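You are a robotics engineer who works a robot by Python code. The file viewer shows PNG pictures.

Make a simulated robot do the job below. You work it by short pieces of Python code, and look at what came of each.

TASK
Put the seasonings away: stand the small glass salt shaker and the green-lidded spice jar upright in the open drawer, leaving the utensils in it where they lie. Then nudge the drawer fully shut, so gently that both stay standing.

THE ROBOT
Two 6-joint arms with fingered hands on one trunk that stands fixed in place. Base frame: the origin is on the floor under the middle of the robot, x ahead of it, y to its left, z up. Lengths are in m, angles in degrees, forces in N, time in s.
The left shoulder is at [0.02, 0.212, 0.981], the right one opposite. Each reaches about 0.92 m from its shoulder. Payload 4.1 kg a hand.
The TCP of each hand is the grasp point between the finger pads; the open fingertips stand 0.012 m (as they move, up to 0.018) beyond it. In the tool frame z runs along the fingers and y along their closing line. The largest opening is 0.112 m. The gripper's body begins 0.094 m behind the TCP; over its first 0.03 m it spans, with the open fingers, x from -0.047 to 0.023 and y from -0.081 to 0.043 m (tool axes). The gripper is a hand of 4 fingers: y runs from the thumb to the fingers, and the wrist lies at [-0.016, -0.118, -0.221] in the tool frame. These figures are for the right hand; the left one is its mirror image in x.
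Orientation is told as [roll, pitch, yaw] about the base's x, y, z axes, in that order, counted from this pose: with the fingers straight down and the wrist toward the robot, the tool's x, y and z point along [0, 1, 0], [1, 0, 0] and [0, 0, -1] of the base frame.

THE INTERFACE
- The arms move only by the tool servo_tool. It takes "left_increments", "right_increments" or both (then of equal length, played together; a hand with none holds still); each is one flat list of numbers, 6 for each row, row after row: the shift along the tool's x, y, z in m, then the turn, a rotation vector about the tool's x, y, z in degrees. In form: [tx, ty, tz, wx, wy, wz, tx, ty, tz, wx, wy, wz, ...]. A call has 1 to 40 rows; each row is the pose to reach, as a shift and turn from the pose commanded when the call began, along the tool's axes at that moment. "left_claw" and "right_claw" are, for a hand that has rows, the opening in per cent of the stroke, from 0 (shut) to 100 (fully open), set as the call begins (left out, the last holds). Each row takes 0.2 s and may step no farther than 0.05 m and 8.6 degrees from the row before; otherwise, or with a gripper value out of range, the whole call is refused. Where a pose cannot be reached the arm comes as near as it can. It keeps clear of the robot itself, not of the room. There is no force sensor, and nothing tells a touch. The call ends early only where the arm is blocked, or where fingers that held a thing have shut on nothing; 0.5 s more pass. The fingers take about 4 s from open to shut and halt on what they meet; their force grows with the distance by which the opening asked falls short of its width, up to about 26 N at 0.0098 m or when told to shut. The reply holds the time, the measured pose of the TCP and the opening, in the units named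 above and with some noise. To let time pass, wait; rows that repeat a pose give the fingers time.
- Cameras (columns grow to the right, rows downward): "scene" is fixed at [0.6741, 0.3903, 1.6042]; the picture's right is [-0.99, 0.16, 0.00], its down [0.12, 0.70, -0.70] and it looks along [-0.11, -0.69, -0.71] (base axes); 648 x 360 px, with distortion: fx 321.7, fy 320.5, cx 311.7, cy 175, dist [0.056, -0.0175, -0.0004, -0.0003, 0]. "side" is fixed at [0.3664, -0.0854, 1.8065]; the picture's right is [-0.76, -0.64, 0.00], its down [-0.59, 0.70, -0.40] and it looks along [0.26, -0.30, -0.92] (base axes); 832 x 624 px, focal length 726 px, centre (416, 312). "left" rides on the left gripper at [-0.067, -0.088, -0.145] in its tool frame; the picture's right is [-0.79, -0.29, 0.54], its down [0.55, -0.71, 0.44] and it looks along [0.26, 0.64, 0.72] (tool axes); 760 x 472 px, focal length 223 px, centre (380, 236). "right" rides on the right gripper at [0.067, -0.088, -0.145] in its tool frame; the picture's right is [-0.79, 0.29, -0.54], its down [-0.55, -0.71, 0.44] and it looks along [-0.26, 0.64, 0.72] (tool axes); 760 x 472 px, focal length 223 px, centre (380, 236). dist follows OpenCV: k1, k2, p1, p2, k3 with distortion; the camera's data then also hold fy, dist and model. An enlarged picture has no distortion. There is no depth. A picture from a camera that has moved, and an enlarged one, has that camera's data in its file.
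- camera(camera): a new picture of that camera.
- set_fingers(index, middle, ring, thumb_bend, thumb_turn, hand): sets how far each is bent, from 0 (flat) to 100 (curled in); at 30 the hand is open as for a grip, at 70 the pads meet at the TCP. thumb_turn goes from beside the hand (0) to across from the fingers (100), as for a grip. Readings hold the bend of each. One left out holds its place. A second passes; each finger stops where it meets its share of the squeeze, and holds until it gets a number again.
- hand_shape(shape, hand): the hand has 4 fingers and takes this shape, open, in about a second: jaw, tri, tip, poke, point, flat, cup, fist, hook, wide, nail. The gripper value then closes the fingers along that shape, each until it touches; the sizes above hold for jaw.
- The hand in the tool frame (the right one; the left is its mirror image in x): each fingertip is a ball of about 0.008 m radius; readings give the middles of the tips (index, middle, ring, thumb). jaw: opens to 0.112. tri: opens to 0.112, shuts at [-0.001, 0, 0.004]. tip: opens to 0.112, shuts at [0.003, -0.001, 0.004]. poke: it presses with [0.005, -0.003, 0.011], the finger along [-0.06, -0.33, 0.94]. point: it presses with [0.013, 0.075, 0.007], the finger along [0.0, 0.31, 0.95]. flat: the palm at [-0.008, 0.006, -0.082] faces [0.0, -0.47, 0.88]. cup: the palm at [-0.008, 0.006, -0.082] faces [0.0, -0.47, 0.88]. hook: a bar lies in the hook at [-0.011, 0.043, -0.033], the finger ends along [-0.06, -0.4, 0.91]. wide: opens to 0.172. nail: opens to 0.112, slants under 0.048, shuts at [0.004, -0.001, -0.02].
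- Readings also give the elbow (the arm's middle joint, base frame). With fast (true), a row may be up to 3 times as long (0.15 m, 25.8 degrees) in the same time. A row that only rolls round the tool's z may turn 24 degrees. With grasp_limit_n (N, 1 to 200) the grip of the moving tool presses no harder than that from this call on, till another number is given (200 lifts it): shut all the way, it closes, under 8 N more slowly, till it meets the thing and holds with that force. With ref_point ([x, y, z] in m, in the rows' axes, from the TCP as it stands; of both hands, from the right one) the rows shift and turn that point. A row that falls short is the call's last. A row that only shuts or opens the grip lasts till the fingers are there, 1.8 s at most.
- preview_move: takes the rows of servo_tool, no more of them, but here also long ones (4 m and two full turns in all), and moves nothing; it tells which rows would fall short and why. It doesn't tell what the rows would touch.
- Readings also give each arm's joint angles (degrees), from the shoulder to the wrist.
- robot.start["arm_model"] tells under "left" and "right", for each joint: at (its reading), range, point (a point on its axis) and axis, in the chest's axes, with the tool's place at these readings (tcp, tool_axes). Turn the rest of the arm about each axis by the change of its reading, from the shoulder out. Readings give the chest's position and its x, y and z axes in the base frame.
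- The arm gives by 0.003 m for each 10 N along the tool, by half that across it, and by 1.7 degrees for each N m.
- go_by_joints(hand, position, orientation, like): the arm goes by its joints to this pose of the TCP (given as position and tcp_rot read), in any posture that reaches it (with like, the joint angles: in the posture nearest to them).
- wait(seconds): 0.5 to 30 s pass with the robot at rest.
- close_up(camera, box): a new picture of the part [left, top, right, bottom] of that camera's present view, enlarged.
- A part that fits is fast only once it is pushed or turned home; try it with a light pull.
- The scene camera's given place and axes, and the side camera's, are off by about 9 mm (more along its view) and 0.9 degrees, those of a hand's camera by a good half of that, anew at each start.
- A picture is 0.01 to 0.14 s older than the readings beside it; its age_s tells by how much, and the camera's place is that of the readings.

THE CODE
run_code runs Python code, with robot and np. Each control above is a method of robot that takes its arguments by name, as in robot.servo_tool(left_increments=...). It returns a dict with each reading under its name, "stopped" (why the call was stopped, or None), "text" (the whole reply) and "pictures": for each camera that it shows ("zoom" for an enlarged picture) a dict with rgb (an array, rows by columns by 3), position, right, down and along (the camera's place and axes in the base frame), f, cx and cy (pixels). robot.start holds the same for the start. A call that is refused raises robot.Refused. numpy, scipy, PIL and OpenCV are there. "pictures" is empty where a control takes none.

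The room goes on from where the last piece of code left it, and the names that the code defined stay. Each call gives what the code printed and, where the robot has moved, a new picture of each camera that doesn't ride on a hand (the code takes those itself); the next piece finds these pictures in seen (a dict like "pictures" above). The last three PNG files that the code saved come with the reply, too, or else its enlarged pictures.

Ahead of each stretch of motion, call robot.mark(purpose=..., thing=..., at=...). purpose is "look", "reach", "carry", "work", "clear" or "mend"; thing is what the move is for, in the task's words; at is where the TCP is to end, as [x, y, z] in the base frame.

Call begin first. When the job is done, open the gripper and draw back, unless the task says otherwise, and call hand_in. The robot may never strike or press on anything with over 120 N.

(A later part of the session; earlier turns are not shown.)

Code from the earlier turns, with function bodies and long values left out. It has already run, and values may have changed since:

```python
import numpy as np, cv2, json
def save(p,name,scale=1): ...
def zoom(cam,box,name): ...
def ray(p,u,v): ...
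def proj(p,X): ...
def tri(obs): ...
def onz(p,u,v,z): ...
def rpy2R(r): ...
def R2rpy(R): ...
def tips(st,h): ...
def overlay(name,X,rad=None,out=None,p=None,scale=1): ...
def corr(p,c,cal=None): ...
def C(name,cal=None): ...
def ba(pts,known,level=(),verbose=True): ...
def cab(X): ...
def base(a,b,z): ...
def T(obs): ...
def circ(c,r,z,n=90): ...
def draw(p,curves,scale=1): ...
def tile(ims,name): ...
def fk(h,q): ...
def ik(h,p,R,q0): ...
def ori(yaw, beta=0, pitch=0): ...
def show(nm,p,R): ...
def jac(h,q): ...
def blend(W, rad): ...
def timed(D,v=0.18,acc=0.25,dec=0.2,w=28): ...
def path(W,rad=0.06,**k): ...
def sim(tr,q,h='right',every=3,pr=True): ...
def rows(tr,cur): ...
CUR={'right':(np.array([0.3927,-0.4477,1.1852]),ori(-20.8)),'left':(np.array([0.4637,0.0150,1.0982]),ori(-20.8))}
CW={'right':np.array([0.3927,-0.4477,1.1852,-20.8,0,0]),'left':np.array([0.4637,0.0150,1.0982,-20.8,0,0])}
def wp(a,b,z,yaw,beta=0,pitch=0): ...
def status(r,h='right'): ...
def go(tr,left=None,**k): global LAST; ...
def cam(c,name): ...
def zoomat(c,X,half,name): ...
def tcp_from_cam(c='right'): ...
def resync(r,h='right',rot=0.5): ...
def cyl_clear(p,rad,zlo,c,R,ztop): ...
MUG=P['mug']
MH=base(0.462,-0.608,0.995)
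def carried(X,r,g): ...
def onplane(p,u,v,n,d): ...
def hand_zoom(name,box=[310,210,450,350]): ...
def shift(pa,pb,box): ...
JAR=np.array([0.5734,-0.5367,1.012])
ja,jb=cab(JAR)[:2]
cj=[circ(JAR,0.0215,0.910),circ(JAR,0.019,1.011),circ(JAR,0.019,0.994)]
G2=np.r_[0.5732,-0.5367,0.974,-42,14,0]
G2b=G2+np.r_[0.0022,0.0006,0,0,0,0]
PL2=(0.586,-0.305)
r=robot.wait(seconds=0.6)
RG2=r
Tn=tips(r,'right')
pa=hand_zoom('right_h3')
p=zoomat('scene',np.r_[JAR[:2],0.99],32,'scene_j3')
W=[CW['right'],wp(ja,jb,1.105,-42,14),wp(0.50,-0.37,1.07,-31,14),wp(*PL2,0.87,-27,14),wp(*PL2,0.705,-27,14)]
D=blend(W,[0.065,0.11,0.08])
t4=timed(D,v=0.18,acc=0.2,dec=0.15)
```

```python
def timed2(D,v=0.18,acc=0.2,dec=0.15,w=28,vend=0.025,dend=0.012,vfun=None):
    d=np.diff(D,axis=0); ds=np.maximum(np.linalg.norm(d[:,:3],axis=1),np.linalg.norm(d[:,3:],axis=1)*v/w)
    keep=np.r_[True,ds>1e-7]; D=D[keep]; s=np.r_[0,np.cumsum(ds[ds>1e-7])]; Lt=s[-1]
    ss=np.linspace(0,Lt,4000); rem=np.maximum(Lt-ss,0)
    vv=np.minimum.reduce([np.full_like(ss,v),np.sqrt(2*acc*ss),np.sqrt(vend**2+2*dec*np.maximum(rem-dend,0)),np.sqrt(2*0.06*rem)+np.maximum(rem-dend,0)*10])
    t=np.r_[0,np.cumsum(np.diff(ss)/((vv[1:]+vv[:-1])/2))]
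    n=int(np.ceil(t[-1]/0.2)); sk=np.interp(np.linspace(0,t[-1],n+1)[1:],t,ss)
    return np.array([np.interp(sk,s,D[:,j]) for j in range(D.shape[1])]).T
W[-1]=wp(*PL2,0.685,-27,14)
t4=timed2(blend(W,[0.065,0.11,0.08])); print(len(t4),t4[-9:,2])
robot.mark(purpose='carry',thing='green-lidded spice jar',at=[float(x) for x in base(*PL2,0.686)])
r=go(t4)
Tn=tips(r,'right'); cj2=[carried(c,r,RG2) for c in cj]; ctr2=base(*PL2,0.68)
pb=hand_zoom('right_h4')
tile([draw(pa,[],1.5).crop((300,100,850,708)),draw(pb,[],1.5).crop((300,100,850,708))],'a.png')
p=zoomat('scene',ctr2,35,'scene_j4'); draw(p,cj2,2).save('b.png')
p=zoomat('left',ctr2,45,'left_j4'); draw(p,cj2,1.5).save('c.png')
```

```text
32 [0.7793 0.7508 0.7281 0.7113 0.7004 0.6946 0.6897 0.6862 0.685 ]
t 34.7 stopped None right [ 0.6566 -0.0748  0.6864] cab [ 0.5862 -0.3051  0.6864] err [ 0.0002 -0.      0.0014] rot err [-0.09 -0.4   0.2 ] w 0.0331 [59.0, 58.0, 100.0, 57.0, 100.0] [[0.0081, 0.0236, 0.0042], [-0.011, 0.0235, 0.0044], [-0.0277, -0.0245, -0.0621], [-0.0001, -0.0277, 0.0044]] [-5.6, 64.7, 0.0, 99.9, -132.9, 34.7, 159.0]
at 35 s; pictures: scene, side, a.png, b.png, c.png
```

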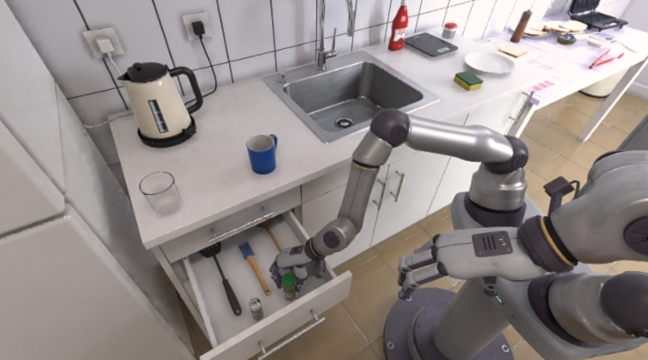

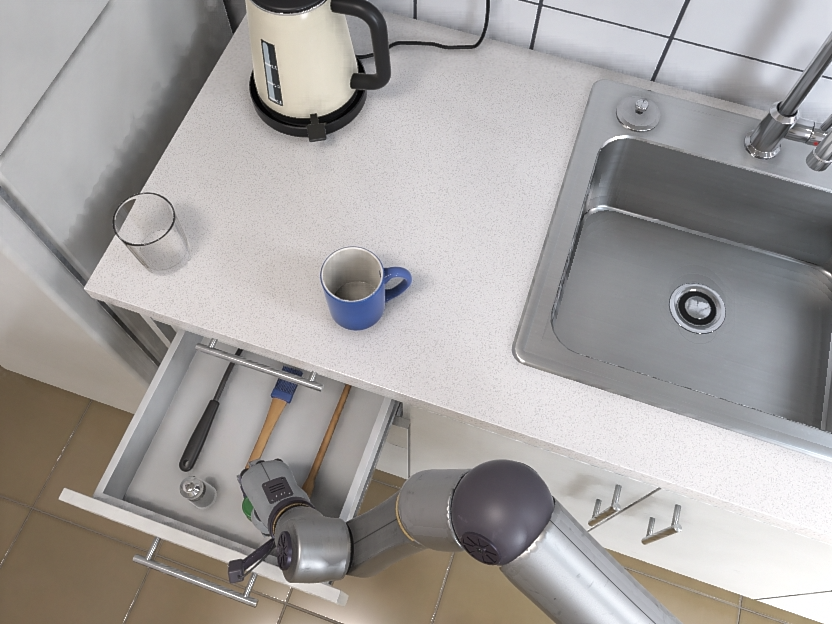

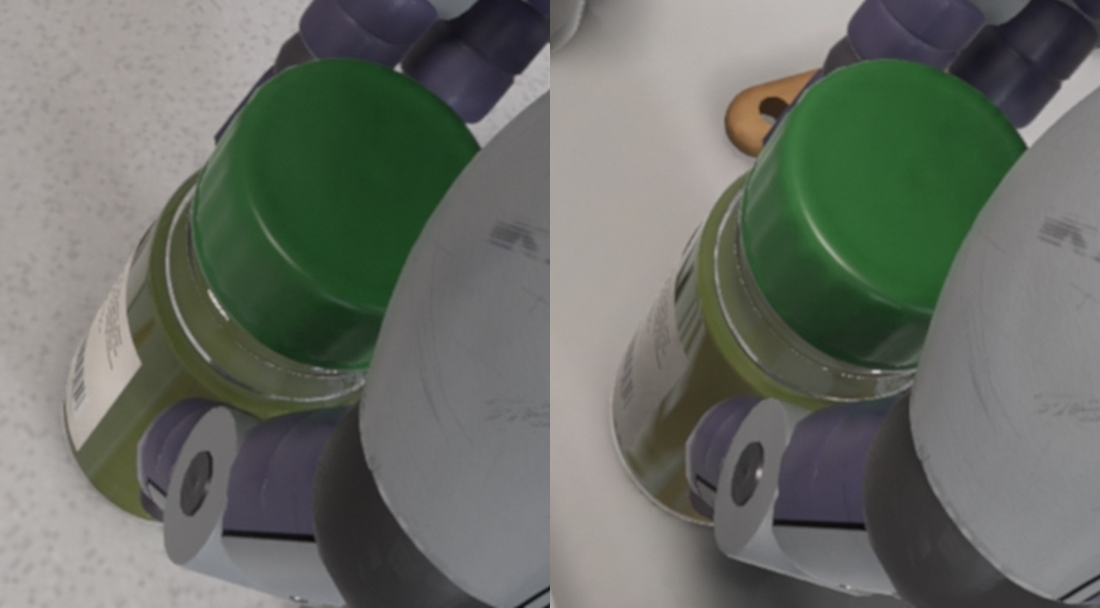

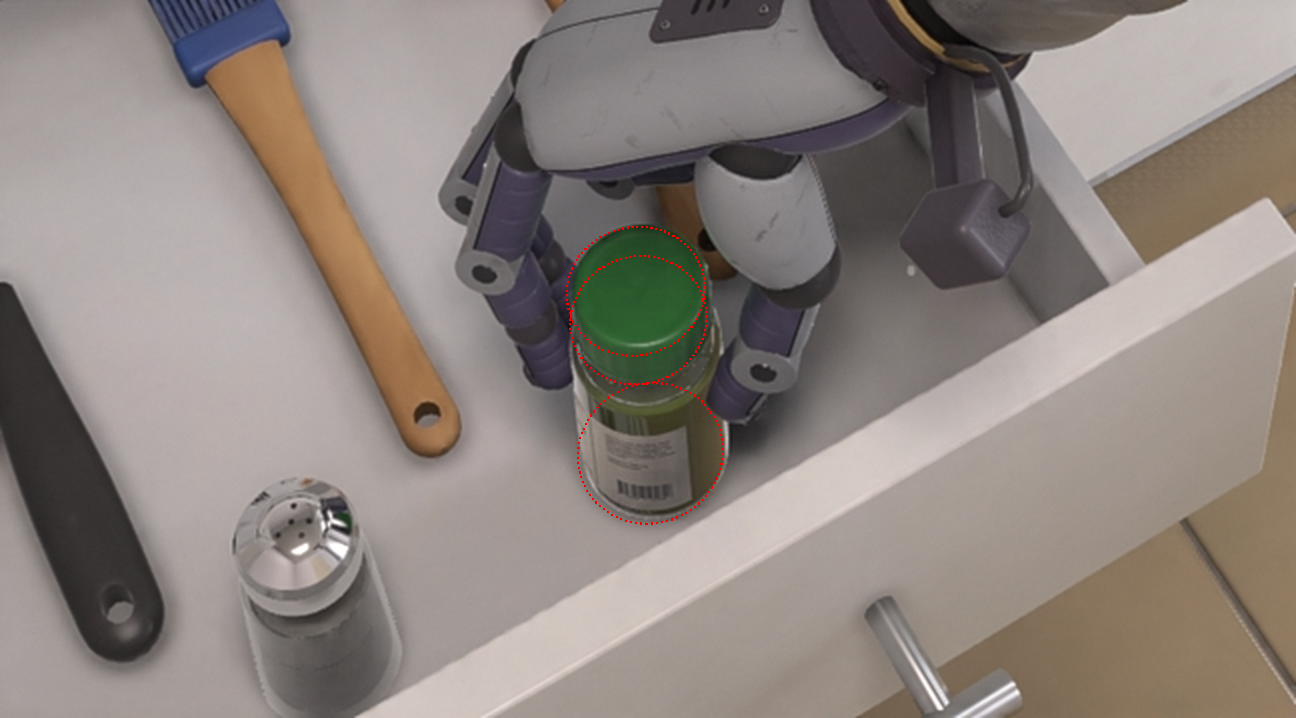

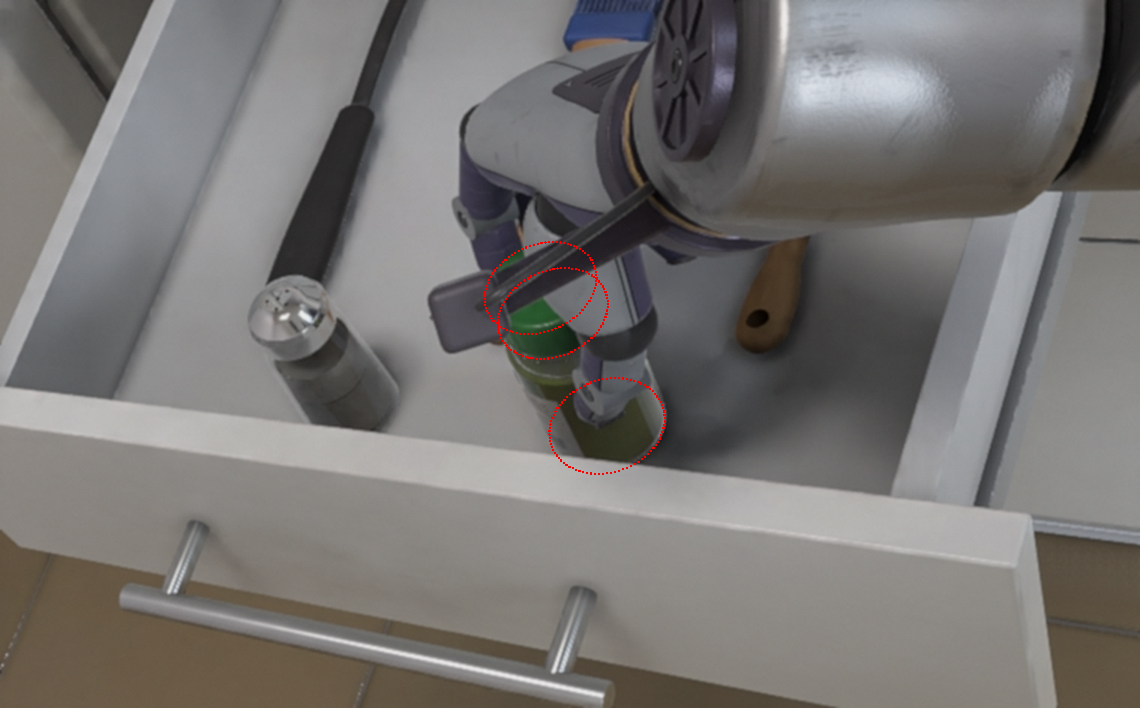

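```python
robot.mark(purpose='clear',thing='green-lidded spice jar',at=[float(x) for x in base(PL2[0]-0.003,PL2[1],0.765)])
r=go([CW['right']],right_claw=57)
p=zoomat('scene',ctr2,35,'scene_j5'); draw(p,cj2,2).save('b.png')
pb=hand_zoom('right_h5',[280,190,480,380]); draw(pb,[],1.5).save('a.png')
t5=path([CW['right'],wp(PL2[0]-0.003,PL2[1],0.765,-27,14)],v=0.12,acc=0.2,dec=0.3)
q5=sim(t5,r['right_joint angles'],every=9)
for a_,y,b_,pt in ((0.512,-45,0,55),(0.512,-48,-8,50),(0.512,-40,-10,50)):
    print(a_,y,b_,pt,cab(ori(y,b_,pt)[:,2]))
    t6=path([t5[-1],wp(0.55,-0.25,0.785,-33,5,15),wp(a_,-0.17,0.77,y+4,b_+2,pt-18),wp(a_,-0.165,0.68,y,b_,pt),wp(a_,-0.19,0.675,y,b_,pt)],[0.04,0.04,0.03])
    q=sim(t6,q5,every=4)
    q=sim(path([t6[-1],wp(a_,-0.508,0.675,y,b_,pt)]),q,every=4)
```

```text
t 36.2 stopped None right [ 0.6565 -0.0748  0.684 ] cab [ 0.5861 -0.3051  0.684 ] err [ 0.0001 -0.     -0.001 ] rot err [-0.14 -0.27  0.3 ] w 0.0643 [47.0, 47.0, 94.0, 47.0, 100.0] [[0.0099, 0.04, 0.005], [-0.011, 0.0404, 0.0046], [-0.0277, -0.0224, -0.0468], [-0.0009, -0.0406, 0.0035]] [-5.5, 65.0, 0.0, 99.8, -133.1, 34.7, 159.1]
0 [ 0.586 -0.305  0.689] [-27.  14.   0.] [  -6.   64.    0.  100. -132.   35.  158.] e 0.0 dq 1.4 sv 0.238 [[0.33, -0.33, 1.04], [0.46, -0.26, 0.9]]
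5 [ 0.583 -0.305  0.765] [-27.  14.   0.] [ -10.   55.    0.  104. -121.   32.  150.] e 0.0 dq 1.0 sv 0.207 [[0.31, -0.32, 1.11], [0.45, -0.26, 0.98]]
rows 6 max dq 3.5
0.512 -45 0 55 [ 0.3332 -0.7483 -0.5736]
0 [ 0.582 -0.303  0.766] [-27.  14.   1.] [ -10.   55.    0.  105. -121.   34.  150.] e 0.0 dq 1.1 sv 0.213 [[0.31, -0.32, 1.11], [0.45, -0.26, 0.98]]
4 [ 0.554 -0.255  0.78 ] [-32.   7.  14.] [ -23.   58.    0.  113. -115.   57.  158.] e 0.0 dq 7.7 sv 0.318 [[0.31, -0.23, 1.11], [0.42, -0.15, 0.96]]
8 [ 0.52  -0.186  0.769] [-40.   3.  33.] [ -39.   72.    0.  110. -100.   84.  168.] e 0.0 dq 5.8 sv 0.394 [[0.32, -0.09, 1.06], [0.39, -0.01, 0.89]]
12 [ 0.512 -0.168  0.694] [-44.   0.  52.] [-41.  96.   0.  89. -95. 104. 171.] e 0.0 dq 6.0 sv 0.355 [[0.33, -0.03, 0.91], [0.39, 0.05, 0.74]]
15 [ 0.512 -0.19   0.675] [-45.   0.  55.] [-37. 100.   0.  86. -99. 107. 171.] e 0.0 dq 0.5 sv 0.345 [[0.33, -0.05, 0.88], [0.4, 0.03, 0.71]]
rows 16 max dq 7.7
0 [ 0.512 -0.195  0.675] [-45.   0.  55.] [-36. 100.   0.  86. -99. 107. 172.] e 0.0 dq 0.7 sv 0.349 [[0.33, -0.06, 0.88], [0.4, 0.03, 0.71]]
4 [ 0.512 -0.304  0.675] [-45.   0.  55.] [ -20.   94.    0.   94. -114.  110.  172.] e 0.036 dq 5.4 sv 0.404 [[0.35, -0.17, 0.88], [0.4, -0.08, 0.71]]
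8 [ 0.512 -0.445  0.675] [-45.   0.  55.] [   0.   88.    0.   97. -137.  109.  169.] e 0.0 dq 5.4 sv 0.46 [[0.33, -0.32, 0.87], [0.4, -0.22, 0.71]]
12 [ 0.512 -0.508  0.675] [-45.   0.  55.] [   8.   86.    0.   94. -146.  105.  165.] e 0.0 dq 0.5 sv 0.465 [[0.31, -0.37, 0.87], [0.4, -0.29, 0.71]]
rows 13 max dq 5.9
0.512 -48 -8 50 [ 0.1419 -0.7581 -0.6365]
0 [ 0.582 -0.303  0.766] [-27.  14.   1.] [ -10.   55.    0.  105. -121.   34.  150.] e 0.0 dq 1.1 sv 0.213 [[0.31, -0.32, 1.11], [0.45, -0.26, 0.98]]
4 [ 0.554 -0.256  0.78 ] [-33.   6.  13.] [ -23.   58.    0.  112. -114.   57.  156.] e 0.0 dq 7.4 sv 0.313 [[0.31, -0.23, 1.11], [0.42, -0.15, 0.97]]
8 [ 0.52  -0.186  0.769] [-42.  -4.  29.] [-40.  73.   0. 102. -90.  81. 157.] e 0.0 dq 5.7 sv 0.364 [[0.33, -0.08, 1.06], [0.42, 0.0, 0.91]]
12 [ 0.512 -0.168  0.693] [-47.  -8.  47.] [-42.  98.   0.  77. -86. 101. 158.] e 0.0 dq 6.3 sv 0.295 [[0.34, -0.02, 0.91], [0.43, 0.06, 0.76]]
15 [ 0.512 -0.19   0.675] [-48.  -8.  50.] [-39. 101.   0.  75. -89. 104. 159.] e 0.0 dq 0.5 sv 0.285 [[0.34, -0.03, 0.89], [0.44, 0.04, 0.73]]
rows 16 max dq 7.4
0 [ 0.512 -0.195  0.675] [-48.  -8.  50.] [-38. 100.   0.  76. -89. 104. 159.] e 0.0 dq 0.8 sv 0.289 [[0.34, -0.04, 0.89], [0.44, 0.04, 0.73]]
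4 [ 0.512 -0.304  0.675] [-48.  -8.  50.] [ -24.   93.    0.   88. -102.  104.  165.] e 0.0 dq 4.8 sv 0.359 [[0.36, -0.15, 0.9], [0.44, -0.07, 0.73]]
8 [ 0.512 -0.445  0.675] [-48.  -8.  50.] [  -5.   87.    0.   92. -122.  103.  162.] e 0.0 dq 4.8 sv 0.401 [[0.35, -0.29, 0.89], [0.44, -0.21, 0.73]]
12 [ 0.512 -0.508  0.675] [-48.  -8.  50.] [   2.   85.    0.   89. -130.  100.  159.] e 0.0 dq 0.5 sv 0.404 [[0.34, -0.34, 0.89], [0.44, -0.27, 0.73]]
rows 13 max dq 5.0
0.512 -40 -10 50 [ 0.2139 -0.744  -0.633 ]
0 [ 0.582 -0.303  0.766] [-27.  14.   1.] [ -10.   55.    0.  105. -121.   34.  150.] e 0.0 dq 1.2 sv 0.214 [[0.31, -0.32, 1.11], [0.45, -0.26, 0.98]]
4 [ 0.552 -0.251  0.78 ] [-32.   5.  14.] [ -24.   58.    0.  112. -113.   58.  157.] e 0.0 dq 7.7 sv 0.319 [[0.31, -0.22, 1.11], [0.42, -0.14, 0.96]]
8 [ 0.516 -0.178  0.761] [-36.  -7.  32.] [-41.  75.   0. 104. -93.  83. 158.] e 0.0 dq 5.8 sv 0.377 [[0.32, -0.07, 1.05], [0.41, 0.01, 0.89]]
12 [ 0.512 -0.176  0.68 ] [-40. -10.  50.] [-40.  98.   0.  83. -93. 102. 161.] e 0.0 dq 3.8 sv 0.326 [[0.33, -0.03, 0.9], [0.41, 0.05, 0.73]]
14 [ 0.512 -0.19   0.675] [-40. -10.  50.] [-38.  98.   0.  84. -95. 102. 162.] e 0.0 dq 0.5 sv 0.332 [[0.34, -0.05, 0.89], [0.41, 0.04, 0.73]]
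rows 15 max dq 7.7
0 [ 0.512 -0.195  0.675] [-40. -10.  50.] [-37.  98.   0.  85. -95. 103. 163.] e 0.0 dq 0.7 sv 0.336 [[0.34, -0.05, 0.9], [0.41, 0.03, 0.73]]
4 [ 0.512 -0.304  0.675] [-40. -10.  50.] [ -22.   92.    0.   95. -109.  105.  166.] e 0.0 dq 5.1 sv 0.399 [[0.35, -0.16, 0.9], [0.41, -0.08, 0.73]]
8 [ 0.512 -0.445  0.675] [-40. -10.  50.] [  -2.   86.    0.   97. -130.  104.  162.] e 0.0 dq 5.0 sv 0.442 [[0.34, -0.31, 0.89], [0.41, -0.22, 0.73]]
12 [ 0.512 -0.508  0.675] [-40. -10.  50.] [   5.   84.    0.   94. -139.  100.  158.] e 0.0 dq 0.5 sv 0.447 [[0.32, -0.36, 0.89], [0.41, -0.28, 0.73]]
rows 13 max dq 5.3
at 36 s; pictures: scene, side, b.png, a.png
```

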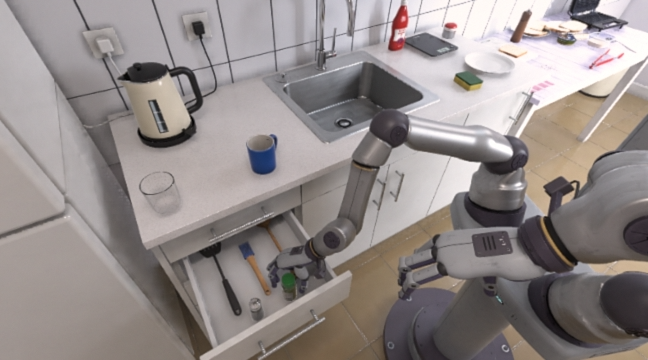

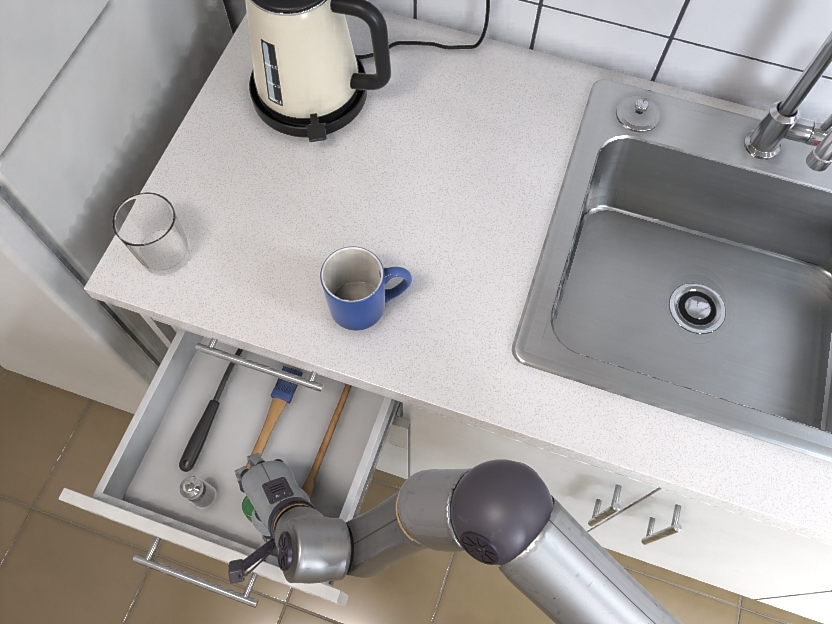

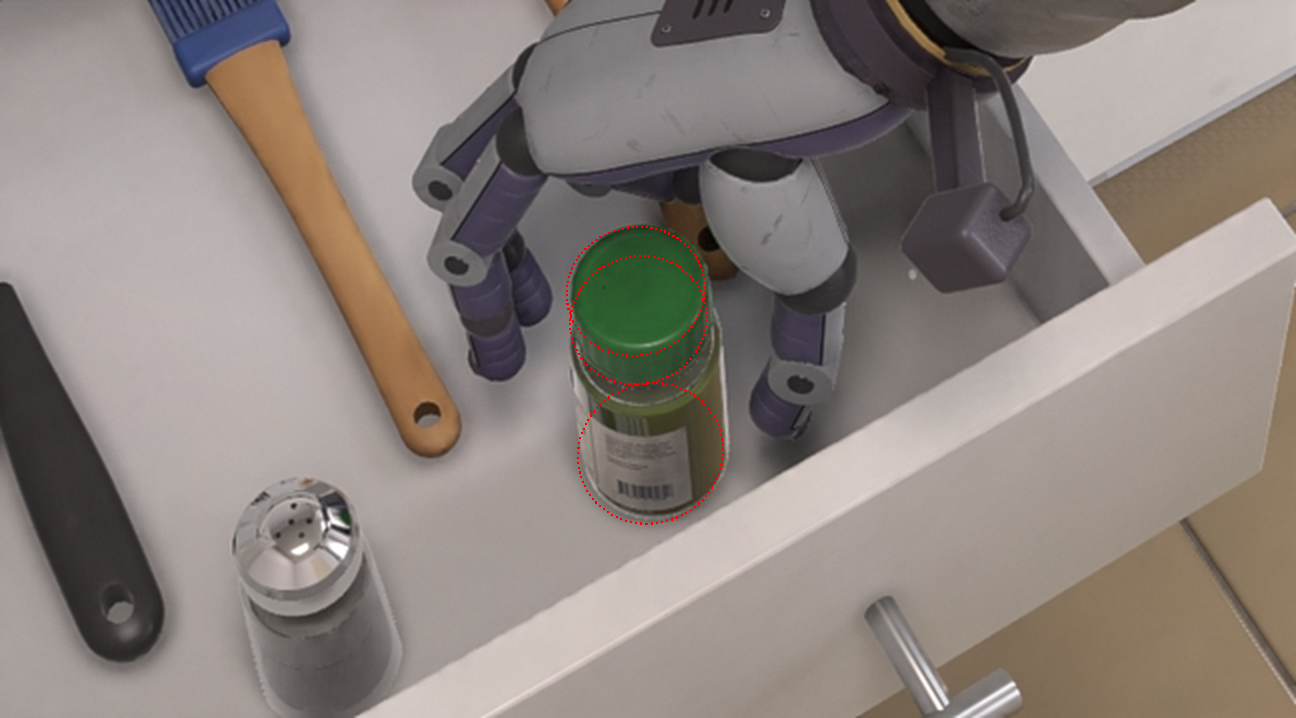

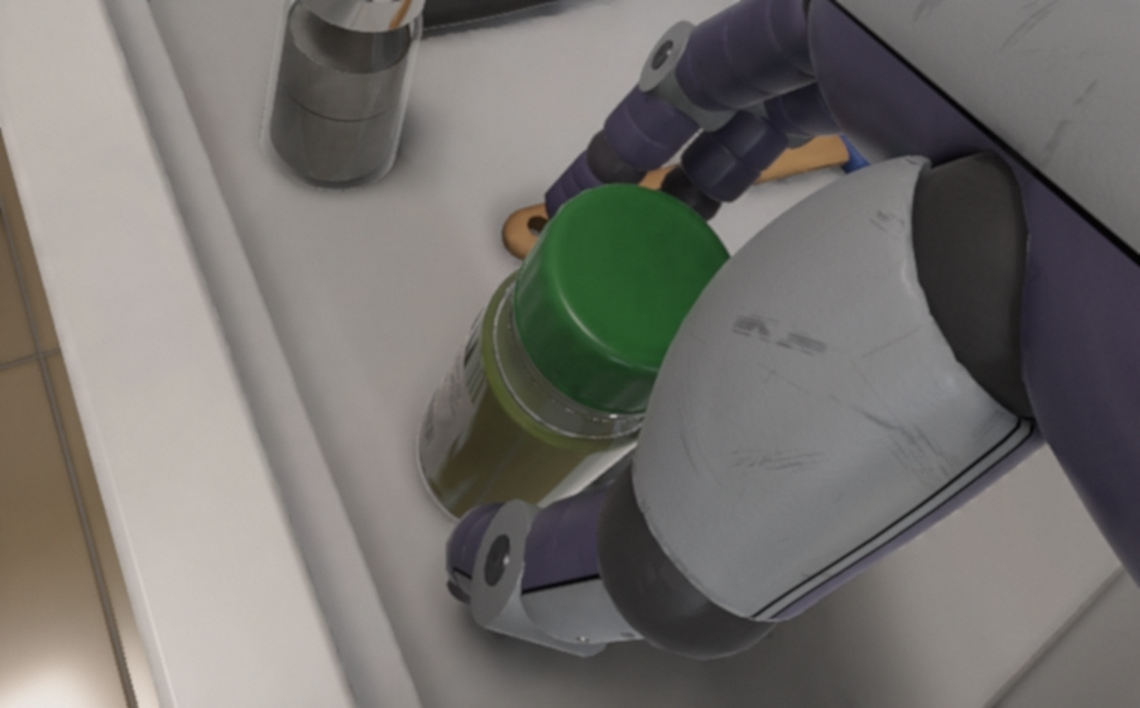

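```python
r=go(t5)
PA=0.505; PO=(-48,-10,52); PZ=0.672
t6=path([CW['right'],wp(0.55,-0.25,0.78,-33,5,15),wp(PA,-0.168,0.77,-44,-7,34),wp(PA,-0.165,0.68,*PO),wp(PA,-0.188,PZ,*PO)],[0.04,0.04,0.03],v=0.15,w=26)
q=sim(t6,r['right_joint angles'],every=3)
print(robot.preview_move(right_increments=rows(list(t6)+[wp(PA,b,PZ,*PO) for b in np.linspace(-0.22,-0.515,8)],CUR['right']))['text'])
# headroom check
p=zoomat('left',base(0.62,-0.42,0.70),75,'left_hr'); 
edge=np.array([base(a,-0.521,0.7325) for a in np.linspace(0.42,0.86,60)])
draw(p,[edge]+cj2[1:2],1.5).save('a.png')
p=zoomat('side',base(0.64,-0.33,0.66),130,'side_hr'); draw(p,cj2[1:2]).save('b.png')
```

```text
t 37.7 stopped None right [ 0.6543 -0.0761  0.7645] cab [ 0.5836 -0.3055  0.7645] err [ 0.0007 -0.0003 -0.0005] rot err [-0.14 -0.27  0.3 ] w 0.0648 [47.0, 47.0, 94.0, 46.0, 100.0] [[0.0099, 0.04, 0.005], [-0.011, 0.0404, 0.0046], [-0.0265, -0.0219, -0.0456], [-0.0009, -0.0406, 0.0035]] [-9.6, 55.2, 0.0, 104.3, -121.9, 32.5, 150.3]
0 [ 0.581 -0.302  0.766] [-27.  14.   1.] [ -10.   55.    0.  105. -121.   34.  150.] e 0.0 dq 1.3 sv 0.215 [[0.31, -0.32, 1.11], [0.45, -0.26, 0.98]]
3 [ 0.56  -0.267  0.775] [-31.   8.  10.] [ -20.   57.    0.  111. -117.   52.  156.] e 0.0 dq 7.6 sv 0.296 [[0.31, -0.25, 1.11], [0.43, -0.17, 0.97]]
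6 [ 0.533 -0.218  0.776] [-37.   0.  22.] [ -33.   65.    0.  110. -102.   71.  159.] e 0.0 dq 6.0 sv 0.356 [[0.32, -0.15, 1.09], [0.42, -0.06, 0.94]]
9 [ 0.509 -0.175  0.759] [-44.  -6.  35.] [-43.  78.   0.  98. -86.  88. 157.] e 0.0 dq 5.4 sv 0.364 [[0.33, -0.05, 1.03], [0.42, 0.03, 0.87]]
12 [ 0.505 -0.167  0.696] [-47.  -9.  49.] [-43.  98.   0.  77. -84. 103. 157.] e 0.0 dq 8.0 sv 0.292 [[0.34, -0.01, 0.91], [0.43, 0.07, 0.75]]
15 [ 0.505 -0.188  0.672] [-48. -10.  52.] [-39. 103.   0.  72. -88. 106. 157.] e 0.0 dq 0.5 sv 0.269 [[0.34, -0.03, 0.87], [0.44, 0.05, 0.71]]
rows 16 max dq 8.0
every row is in reach
right fingertips at the last pose, as now bent (base frame): [[0.683, -0.316, 0.699], [0.666, -0.328, 0.702], [0.608, -0.274, 0.684], [0.642, -0.284, 0.637]]
at 38 s; pictures: scene, side, a.png, b.png
```

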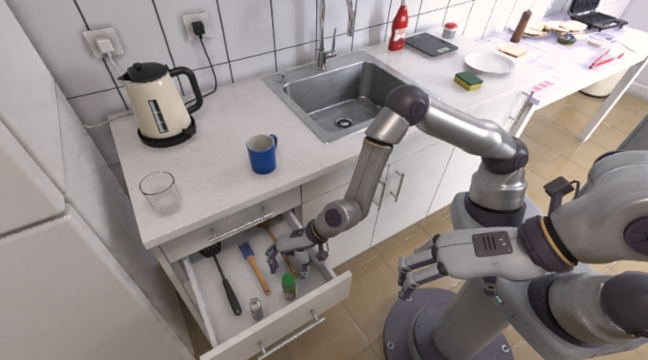

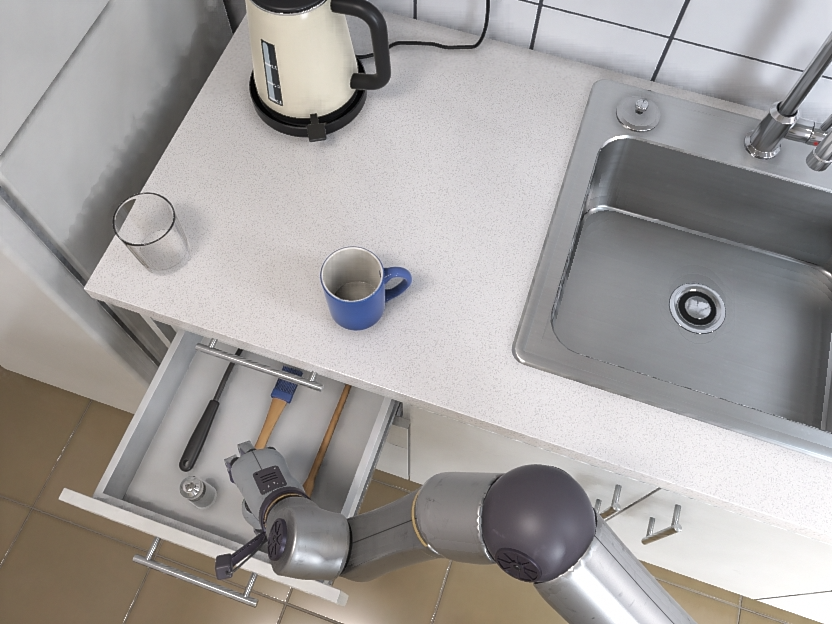

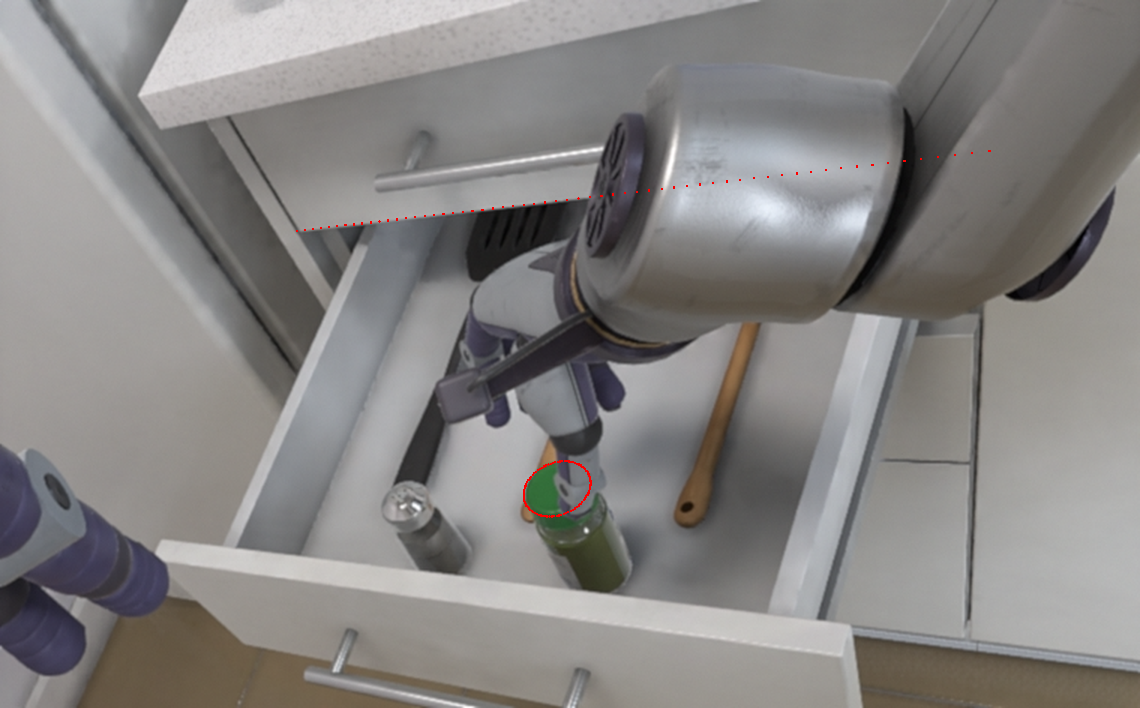

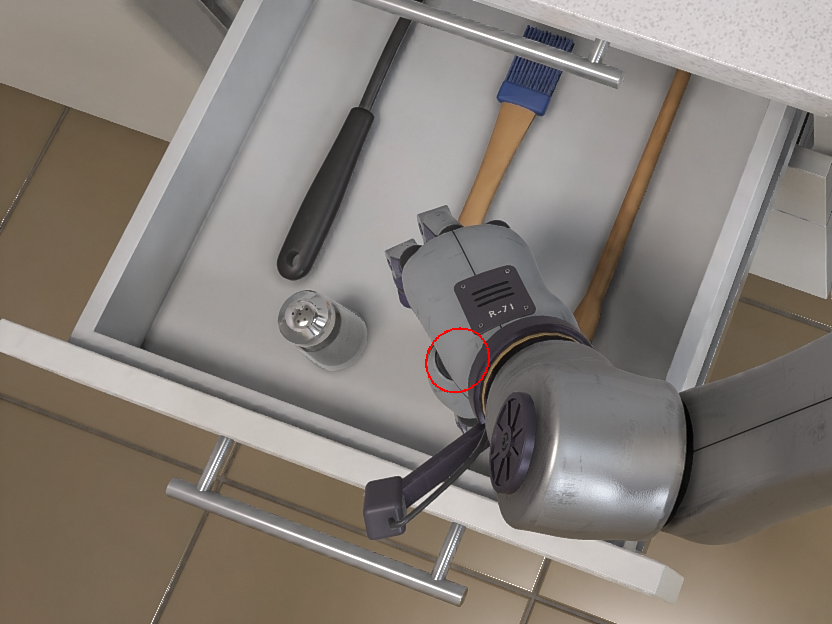

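```python
robot.mark(purpose='reach',thing='drawer',at=[float(x) for x in t6[-1][:3]])
r=go(t6,right_claw=0)
Tn=tips(r,'right'); print(cab(Tn))
X=base(PA,-0.2,0.68)
p=zoomat('scene',X,45,'scene_p0'); draw(p,[Tn],2).save('a.png')
p=zoomat('side',X,90,'side_p0'); draw(p,[Tn]).save('b.png')
cam('right','right_p0'); draw(C('right_p0'),[Tn],1.5).save('c.png')
```

```text
t 41.2 stopped None right [0.5381 0.0049 0.6712] cab [ 0.5041 -0.1883  0.6712] err [-0.0007 -0.0006 -0.0008] rot err [-0.03 -0.27  0.04] w 0.0001 [70.0, 72.0, 98.0, 70.0, 100.0] [[0.0061, 0.0051, 0.0057], [-0.0115, 0.0029, 0.0042], [-0.0271, -0.0229, -0.0541], [-0.0006, -0.0067, 0.0036]] [-39.1, 103.4, 0.0, 71.9, -88.0, 106.2, 157.6]
[[ 0.5118 -0.1943  0.6712]
 [ 0.4941 -0.1958  0.6721]
 [ 0.4664 -0.1386  0.6886]
 [ 0.5025 -0.1874  0.6638]]
at 43 s; pictures: scene, side, a.png, b.png, c.png
```

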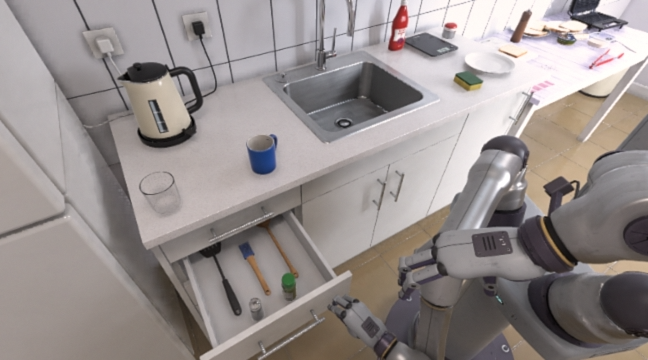

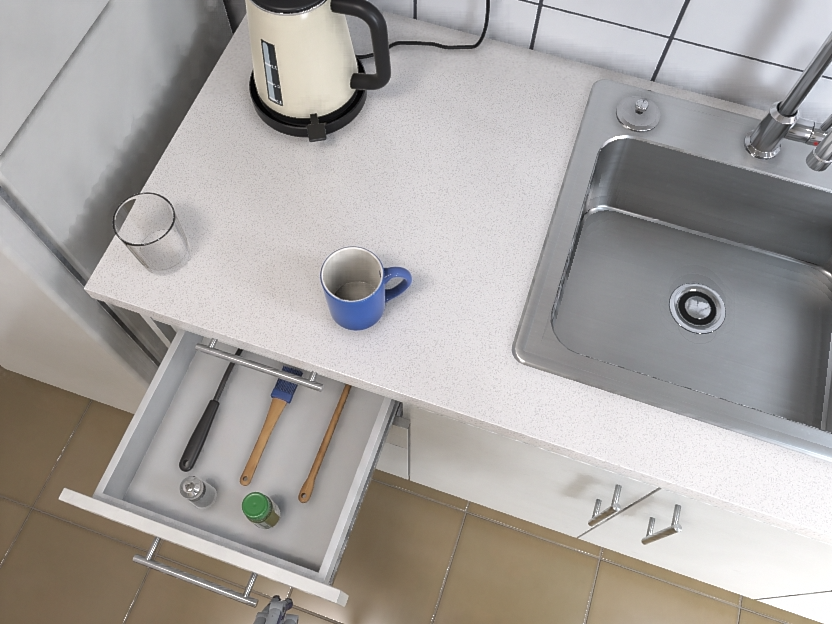

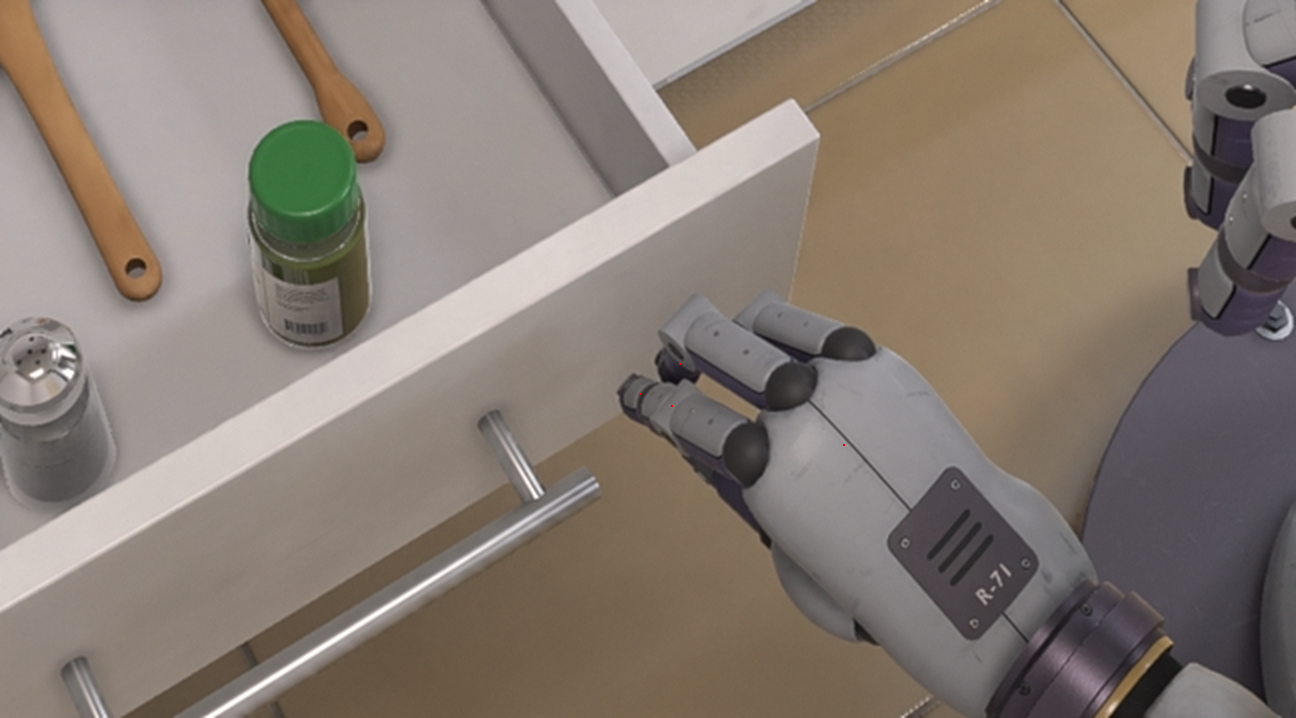

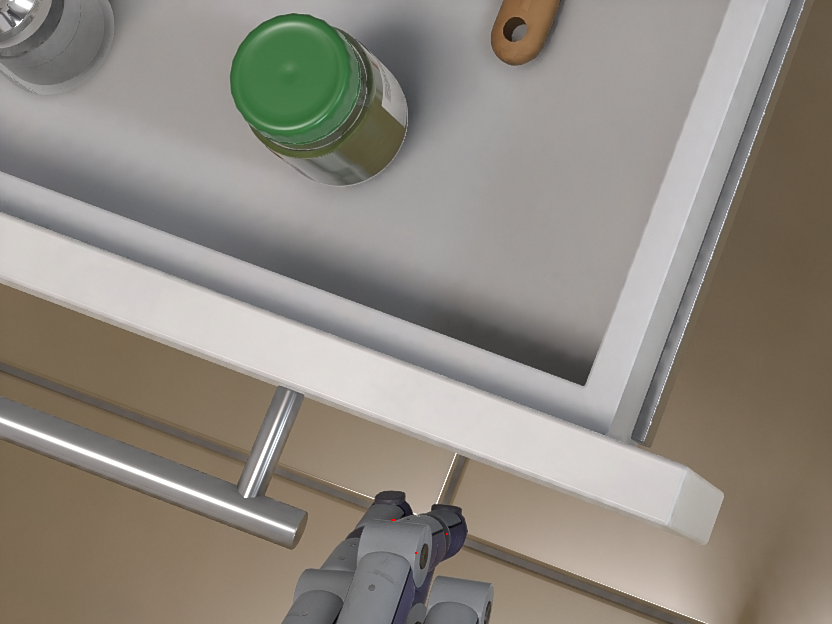

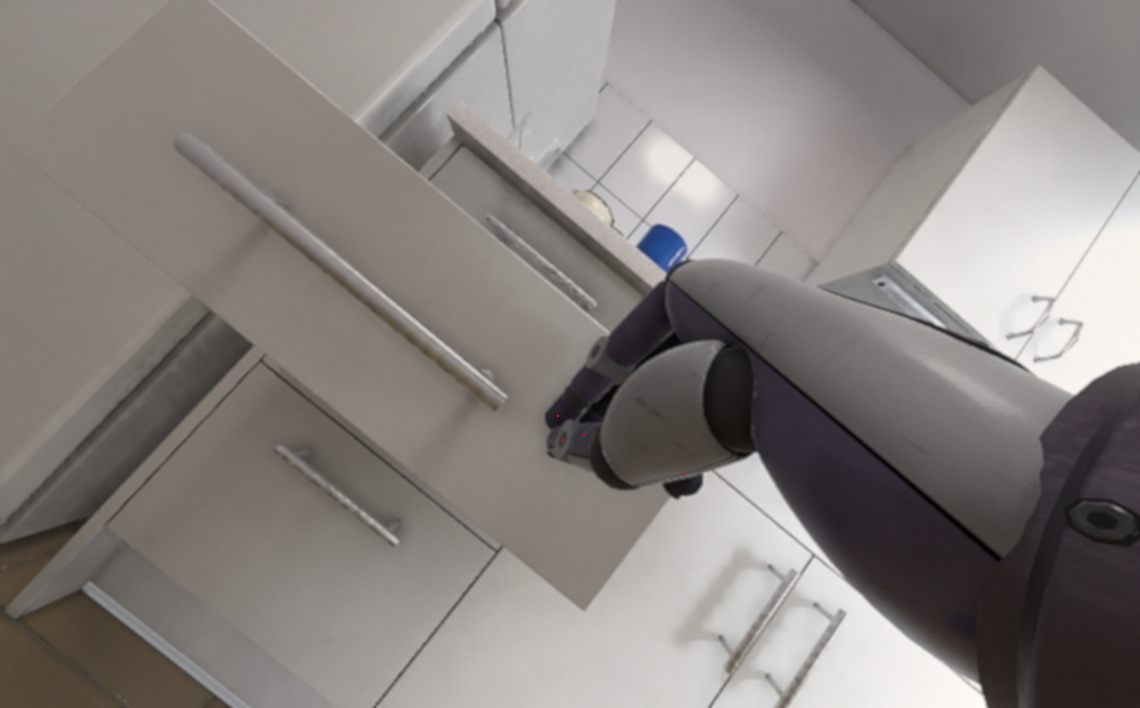

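```python
def push_path(b0,b1,vf):
    Lt=abs(b1-b0); ss=np.linspace(0,Lt,4000); vv=np.minimum.reduce([vf(ss,Lt-ss),np.sqrt(2*0.06*ss),np.sqrt(2*0.05*np.maximum(Lt-ss,0))])
    t=np.r_[0,np.cumsum(np.diff(ss)/((vv[1:]+vv[:-1])/2))]; n=int(np.ceil(t[-1]/0.2))
    return np.array([wp(PA,b0-s,PZ,*PO) for s in np.interp(np.linspace(0,t[-1],n+1)[1:],t,ss)])
t7=push_path(-0.188,-0.395,lambda s,rem: np.interp(s,[0,0.025,0.06],[0.02,0.02,0.05])); print(len(t7))
robot.mark(purpose='work',thing='drawer',at=[float(x) for x in base(PA,-0.506,PZ)])
r=go(t7)
Tn=tips(r,'right'); print(cab(Tn))
X=base(0.6,-0.45,0.70)
p=zoomat('scene',X,55,'scene_p1'); draw(p,[Tn],2).save('a.png')
p=zoomat('side',X,120,'side_p1'); draw(p,[Tn]).save('b.png')
p=zoomat('left',X,70,'left_p1'); draw(p,[Tn],1.5).save('c.png')
```

```text
30
t 49.7 stopped None right [ 0.6135 -0.1857  0.6698] cab [ 0.5062 -0.3932  0.6698] err [ 0.0005  0.0021 -0.0022] rot err [ 0.12 -0.14  0.24] w 0.0001 [71.0, 73.0, 98.0, 70.0, 100.0] [[0.0052, 0.0036, 0.0043], [-0.0115, 0.0017, 0.0029], [-0.0273, -0.0227, -0.055], [-0.0001, -0.0082, 0.0036]] [-11.8, 91.1, 0.0, 90.1, -113.6, 106.4, 163.6]
[[ 0.5126 -0.3975  0.6695]
 [ 0.4958 -0.3991  0.6706]
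 [ 0.4681 -0.3432  0.6881]
 [ 0.5047 -0.3914  0.6612]]
at 50 s; pictures: scene, side, a.png, b.png, c.png
```

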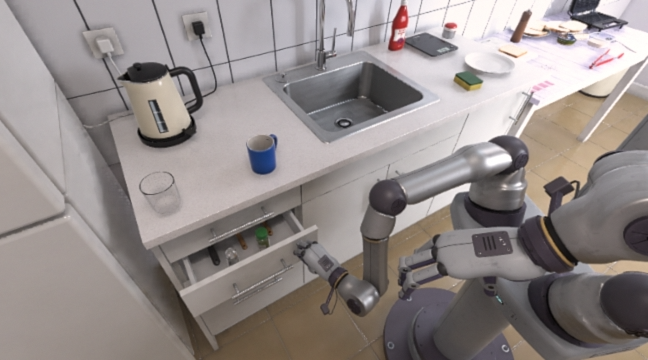

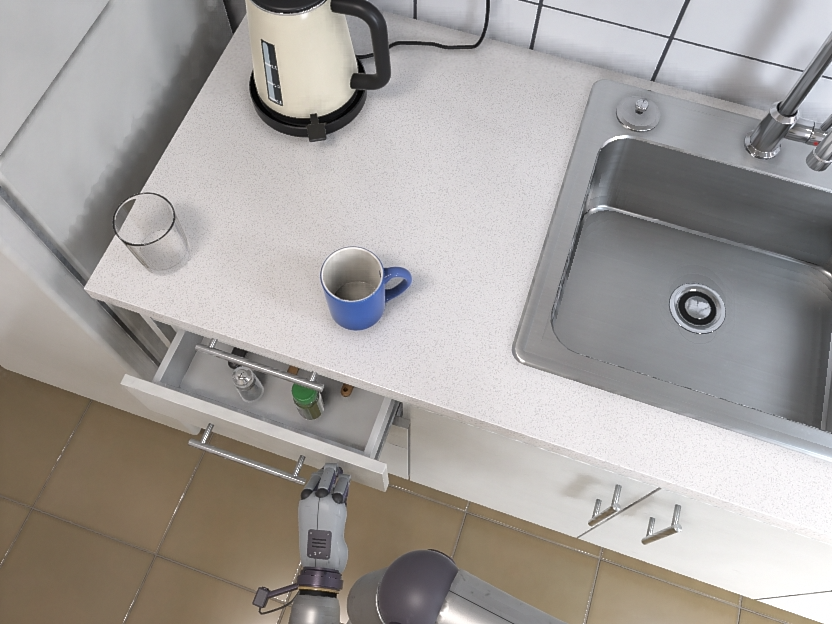

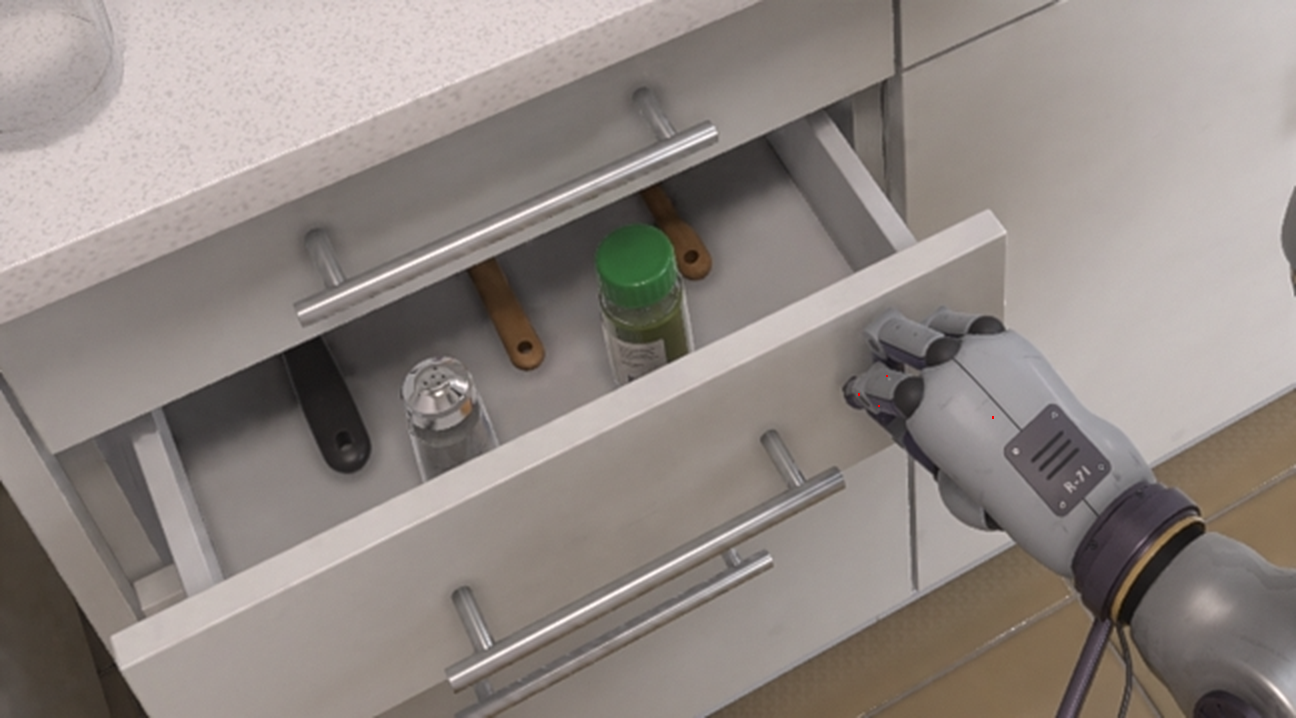

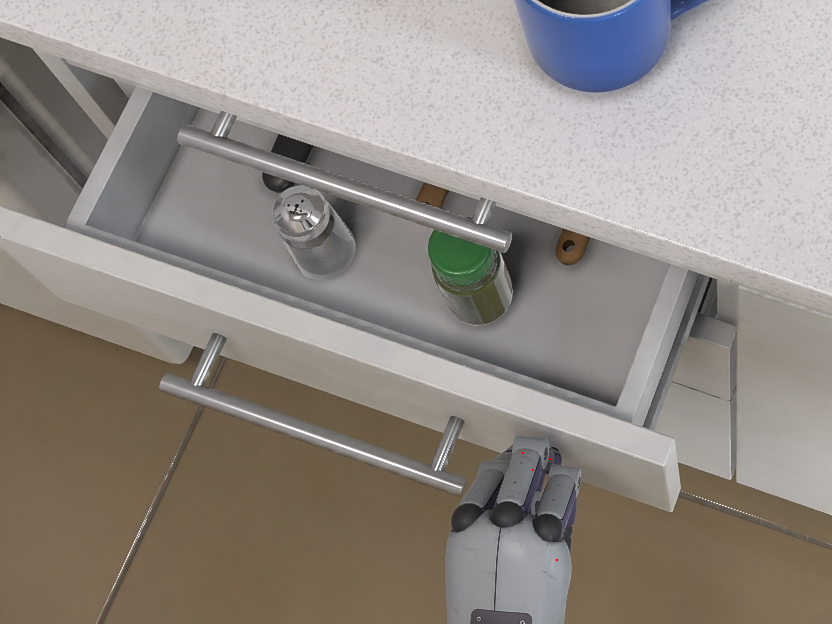

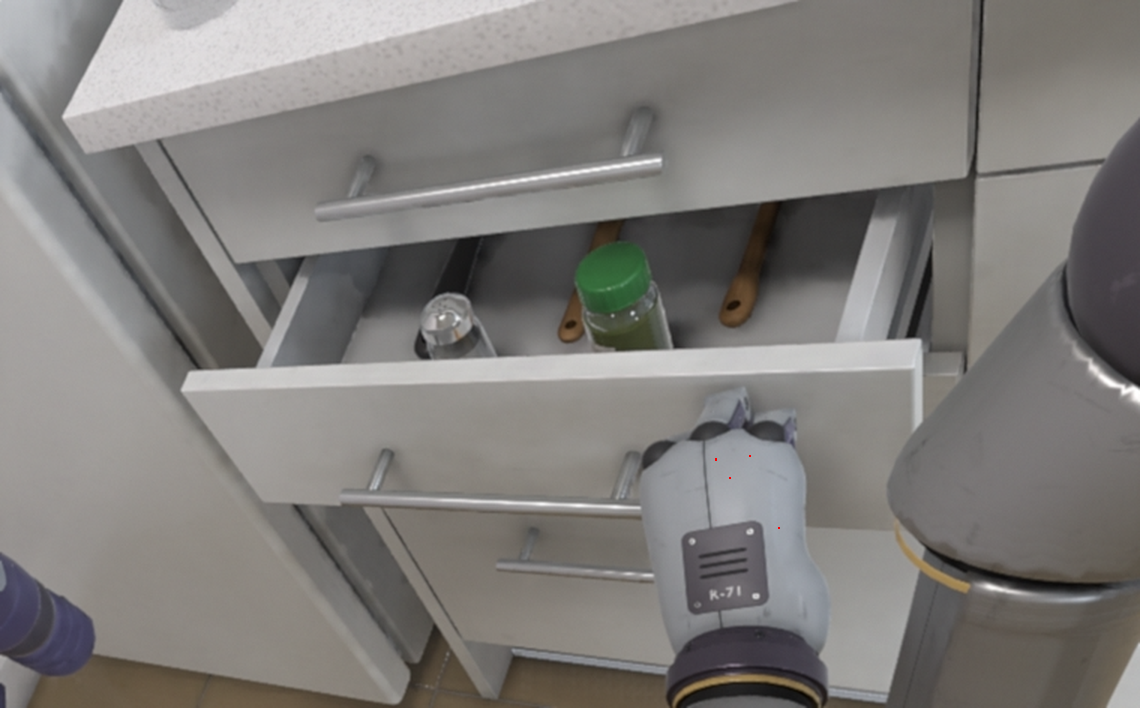

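```python
m={'hl':[('scene_p1',451/2,681/2),('side_p1',163,381),('left_p1',341/1.5,497/1.5)],
'h2l':[('scene_p1',299/2,315/2),('side_p1',181,135),('left_p1',316/1.5,213/1.5)],
'hr':[('scene_p1',842/2,478/2),('side_p1',462,487)],
'h2r':[('scene_p1',715/2,130/2),('side_p1',508,241),('left_p1',661/1.5,165/1.5)],
'Dro':[('scene_p1',1005/2,232/2),('side_p1',666,462),('left_p1',914/1.5,365/1.5)],
'topBR':[('scene_p1',894/2,76/2),('left_p1',966/1.5,177/1.5)],
'jar':[('scene_p1',635/2,254/2),('left_p1',611/1.5,266/1.5)],
'salt':[('scene_p1',434/2,379/2),('side_p1',297,208)]}
for k,o in m.items():
    X,e=T(o); print(k,cab(X),e)
```

```text
hl [ 0.7392 -0.3676  0.6616] [0.001, 0.001, 0.0004]
h2l [ 0.7393 -0.4799  0.8063] [0.0007, 0.0008, 0.0014]
hr [ 0.5403 -0.3669  0.6614] [0.0014, 0.0014]
h2r [ 0.5402 -0.4809  0.8052] [0.0015, 0.0015, 0.002]
Dro [ 0.4232 -0.4084  0.7306] [0.0014, 0.0007, 0.0009]
topBR [ 0.423  -0.5177  0.7362] [0.0005, 0.0005]
jar [ 0.584  -0.4913  0.7258] [0.0002, 0.0002]
salt [ 0.6925 -0.4865  0.7082] [0.0002, 0.0002]
at 50 s; pictures: none, as the robot has not moved
```

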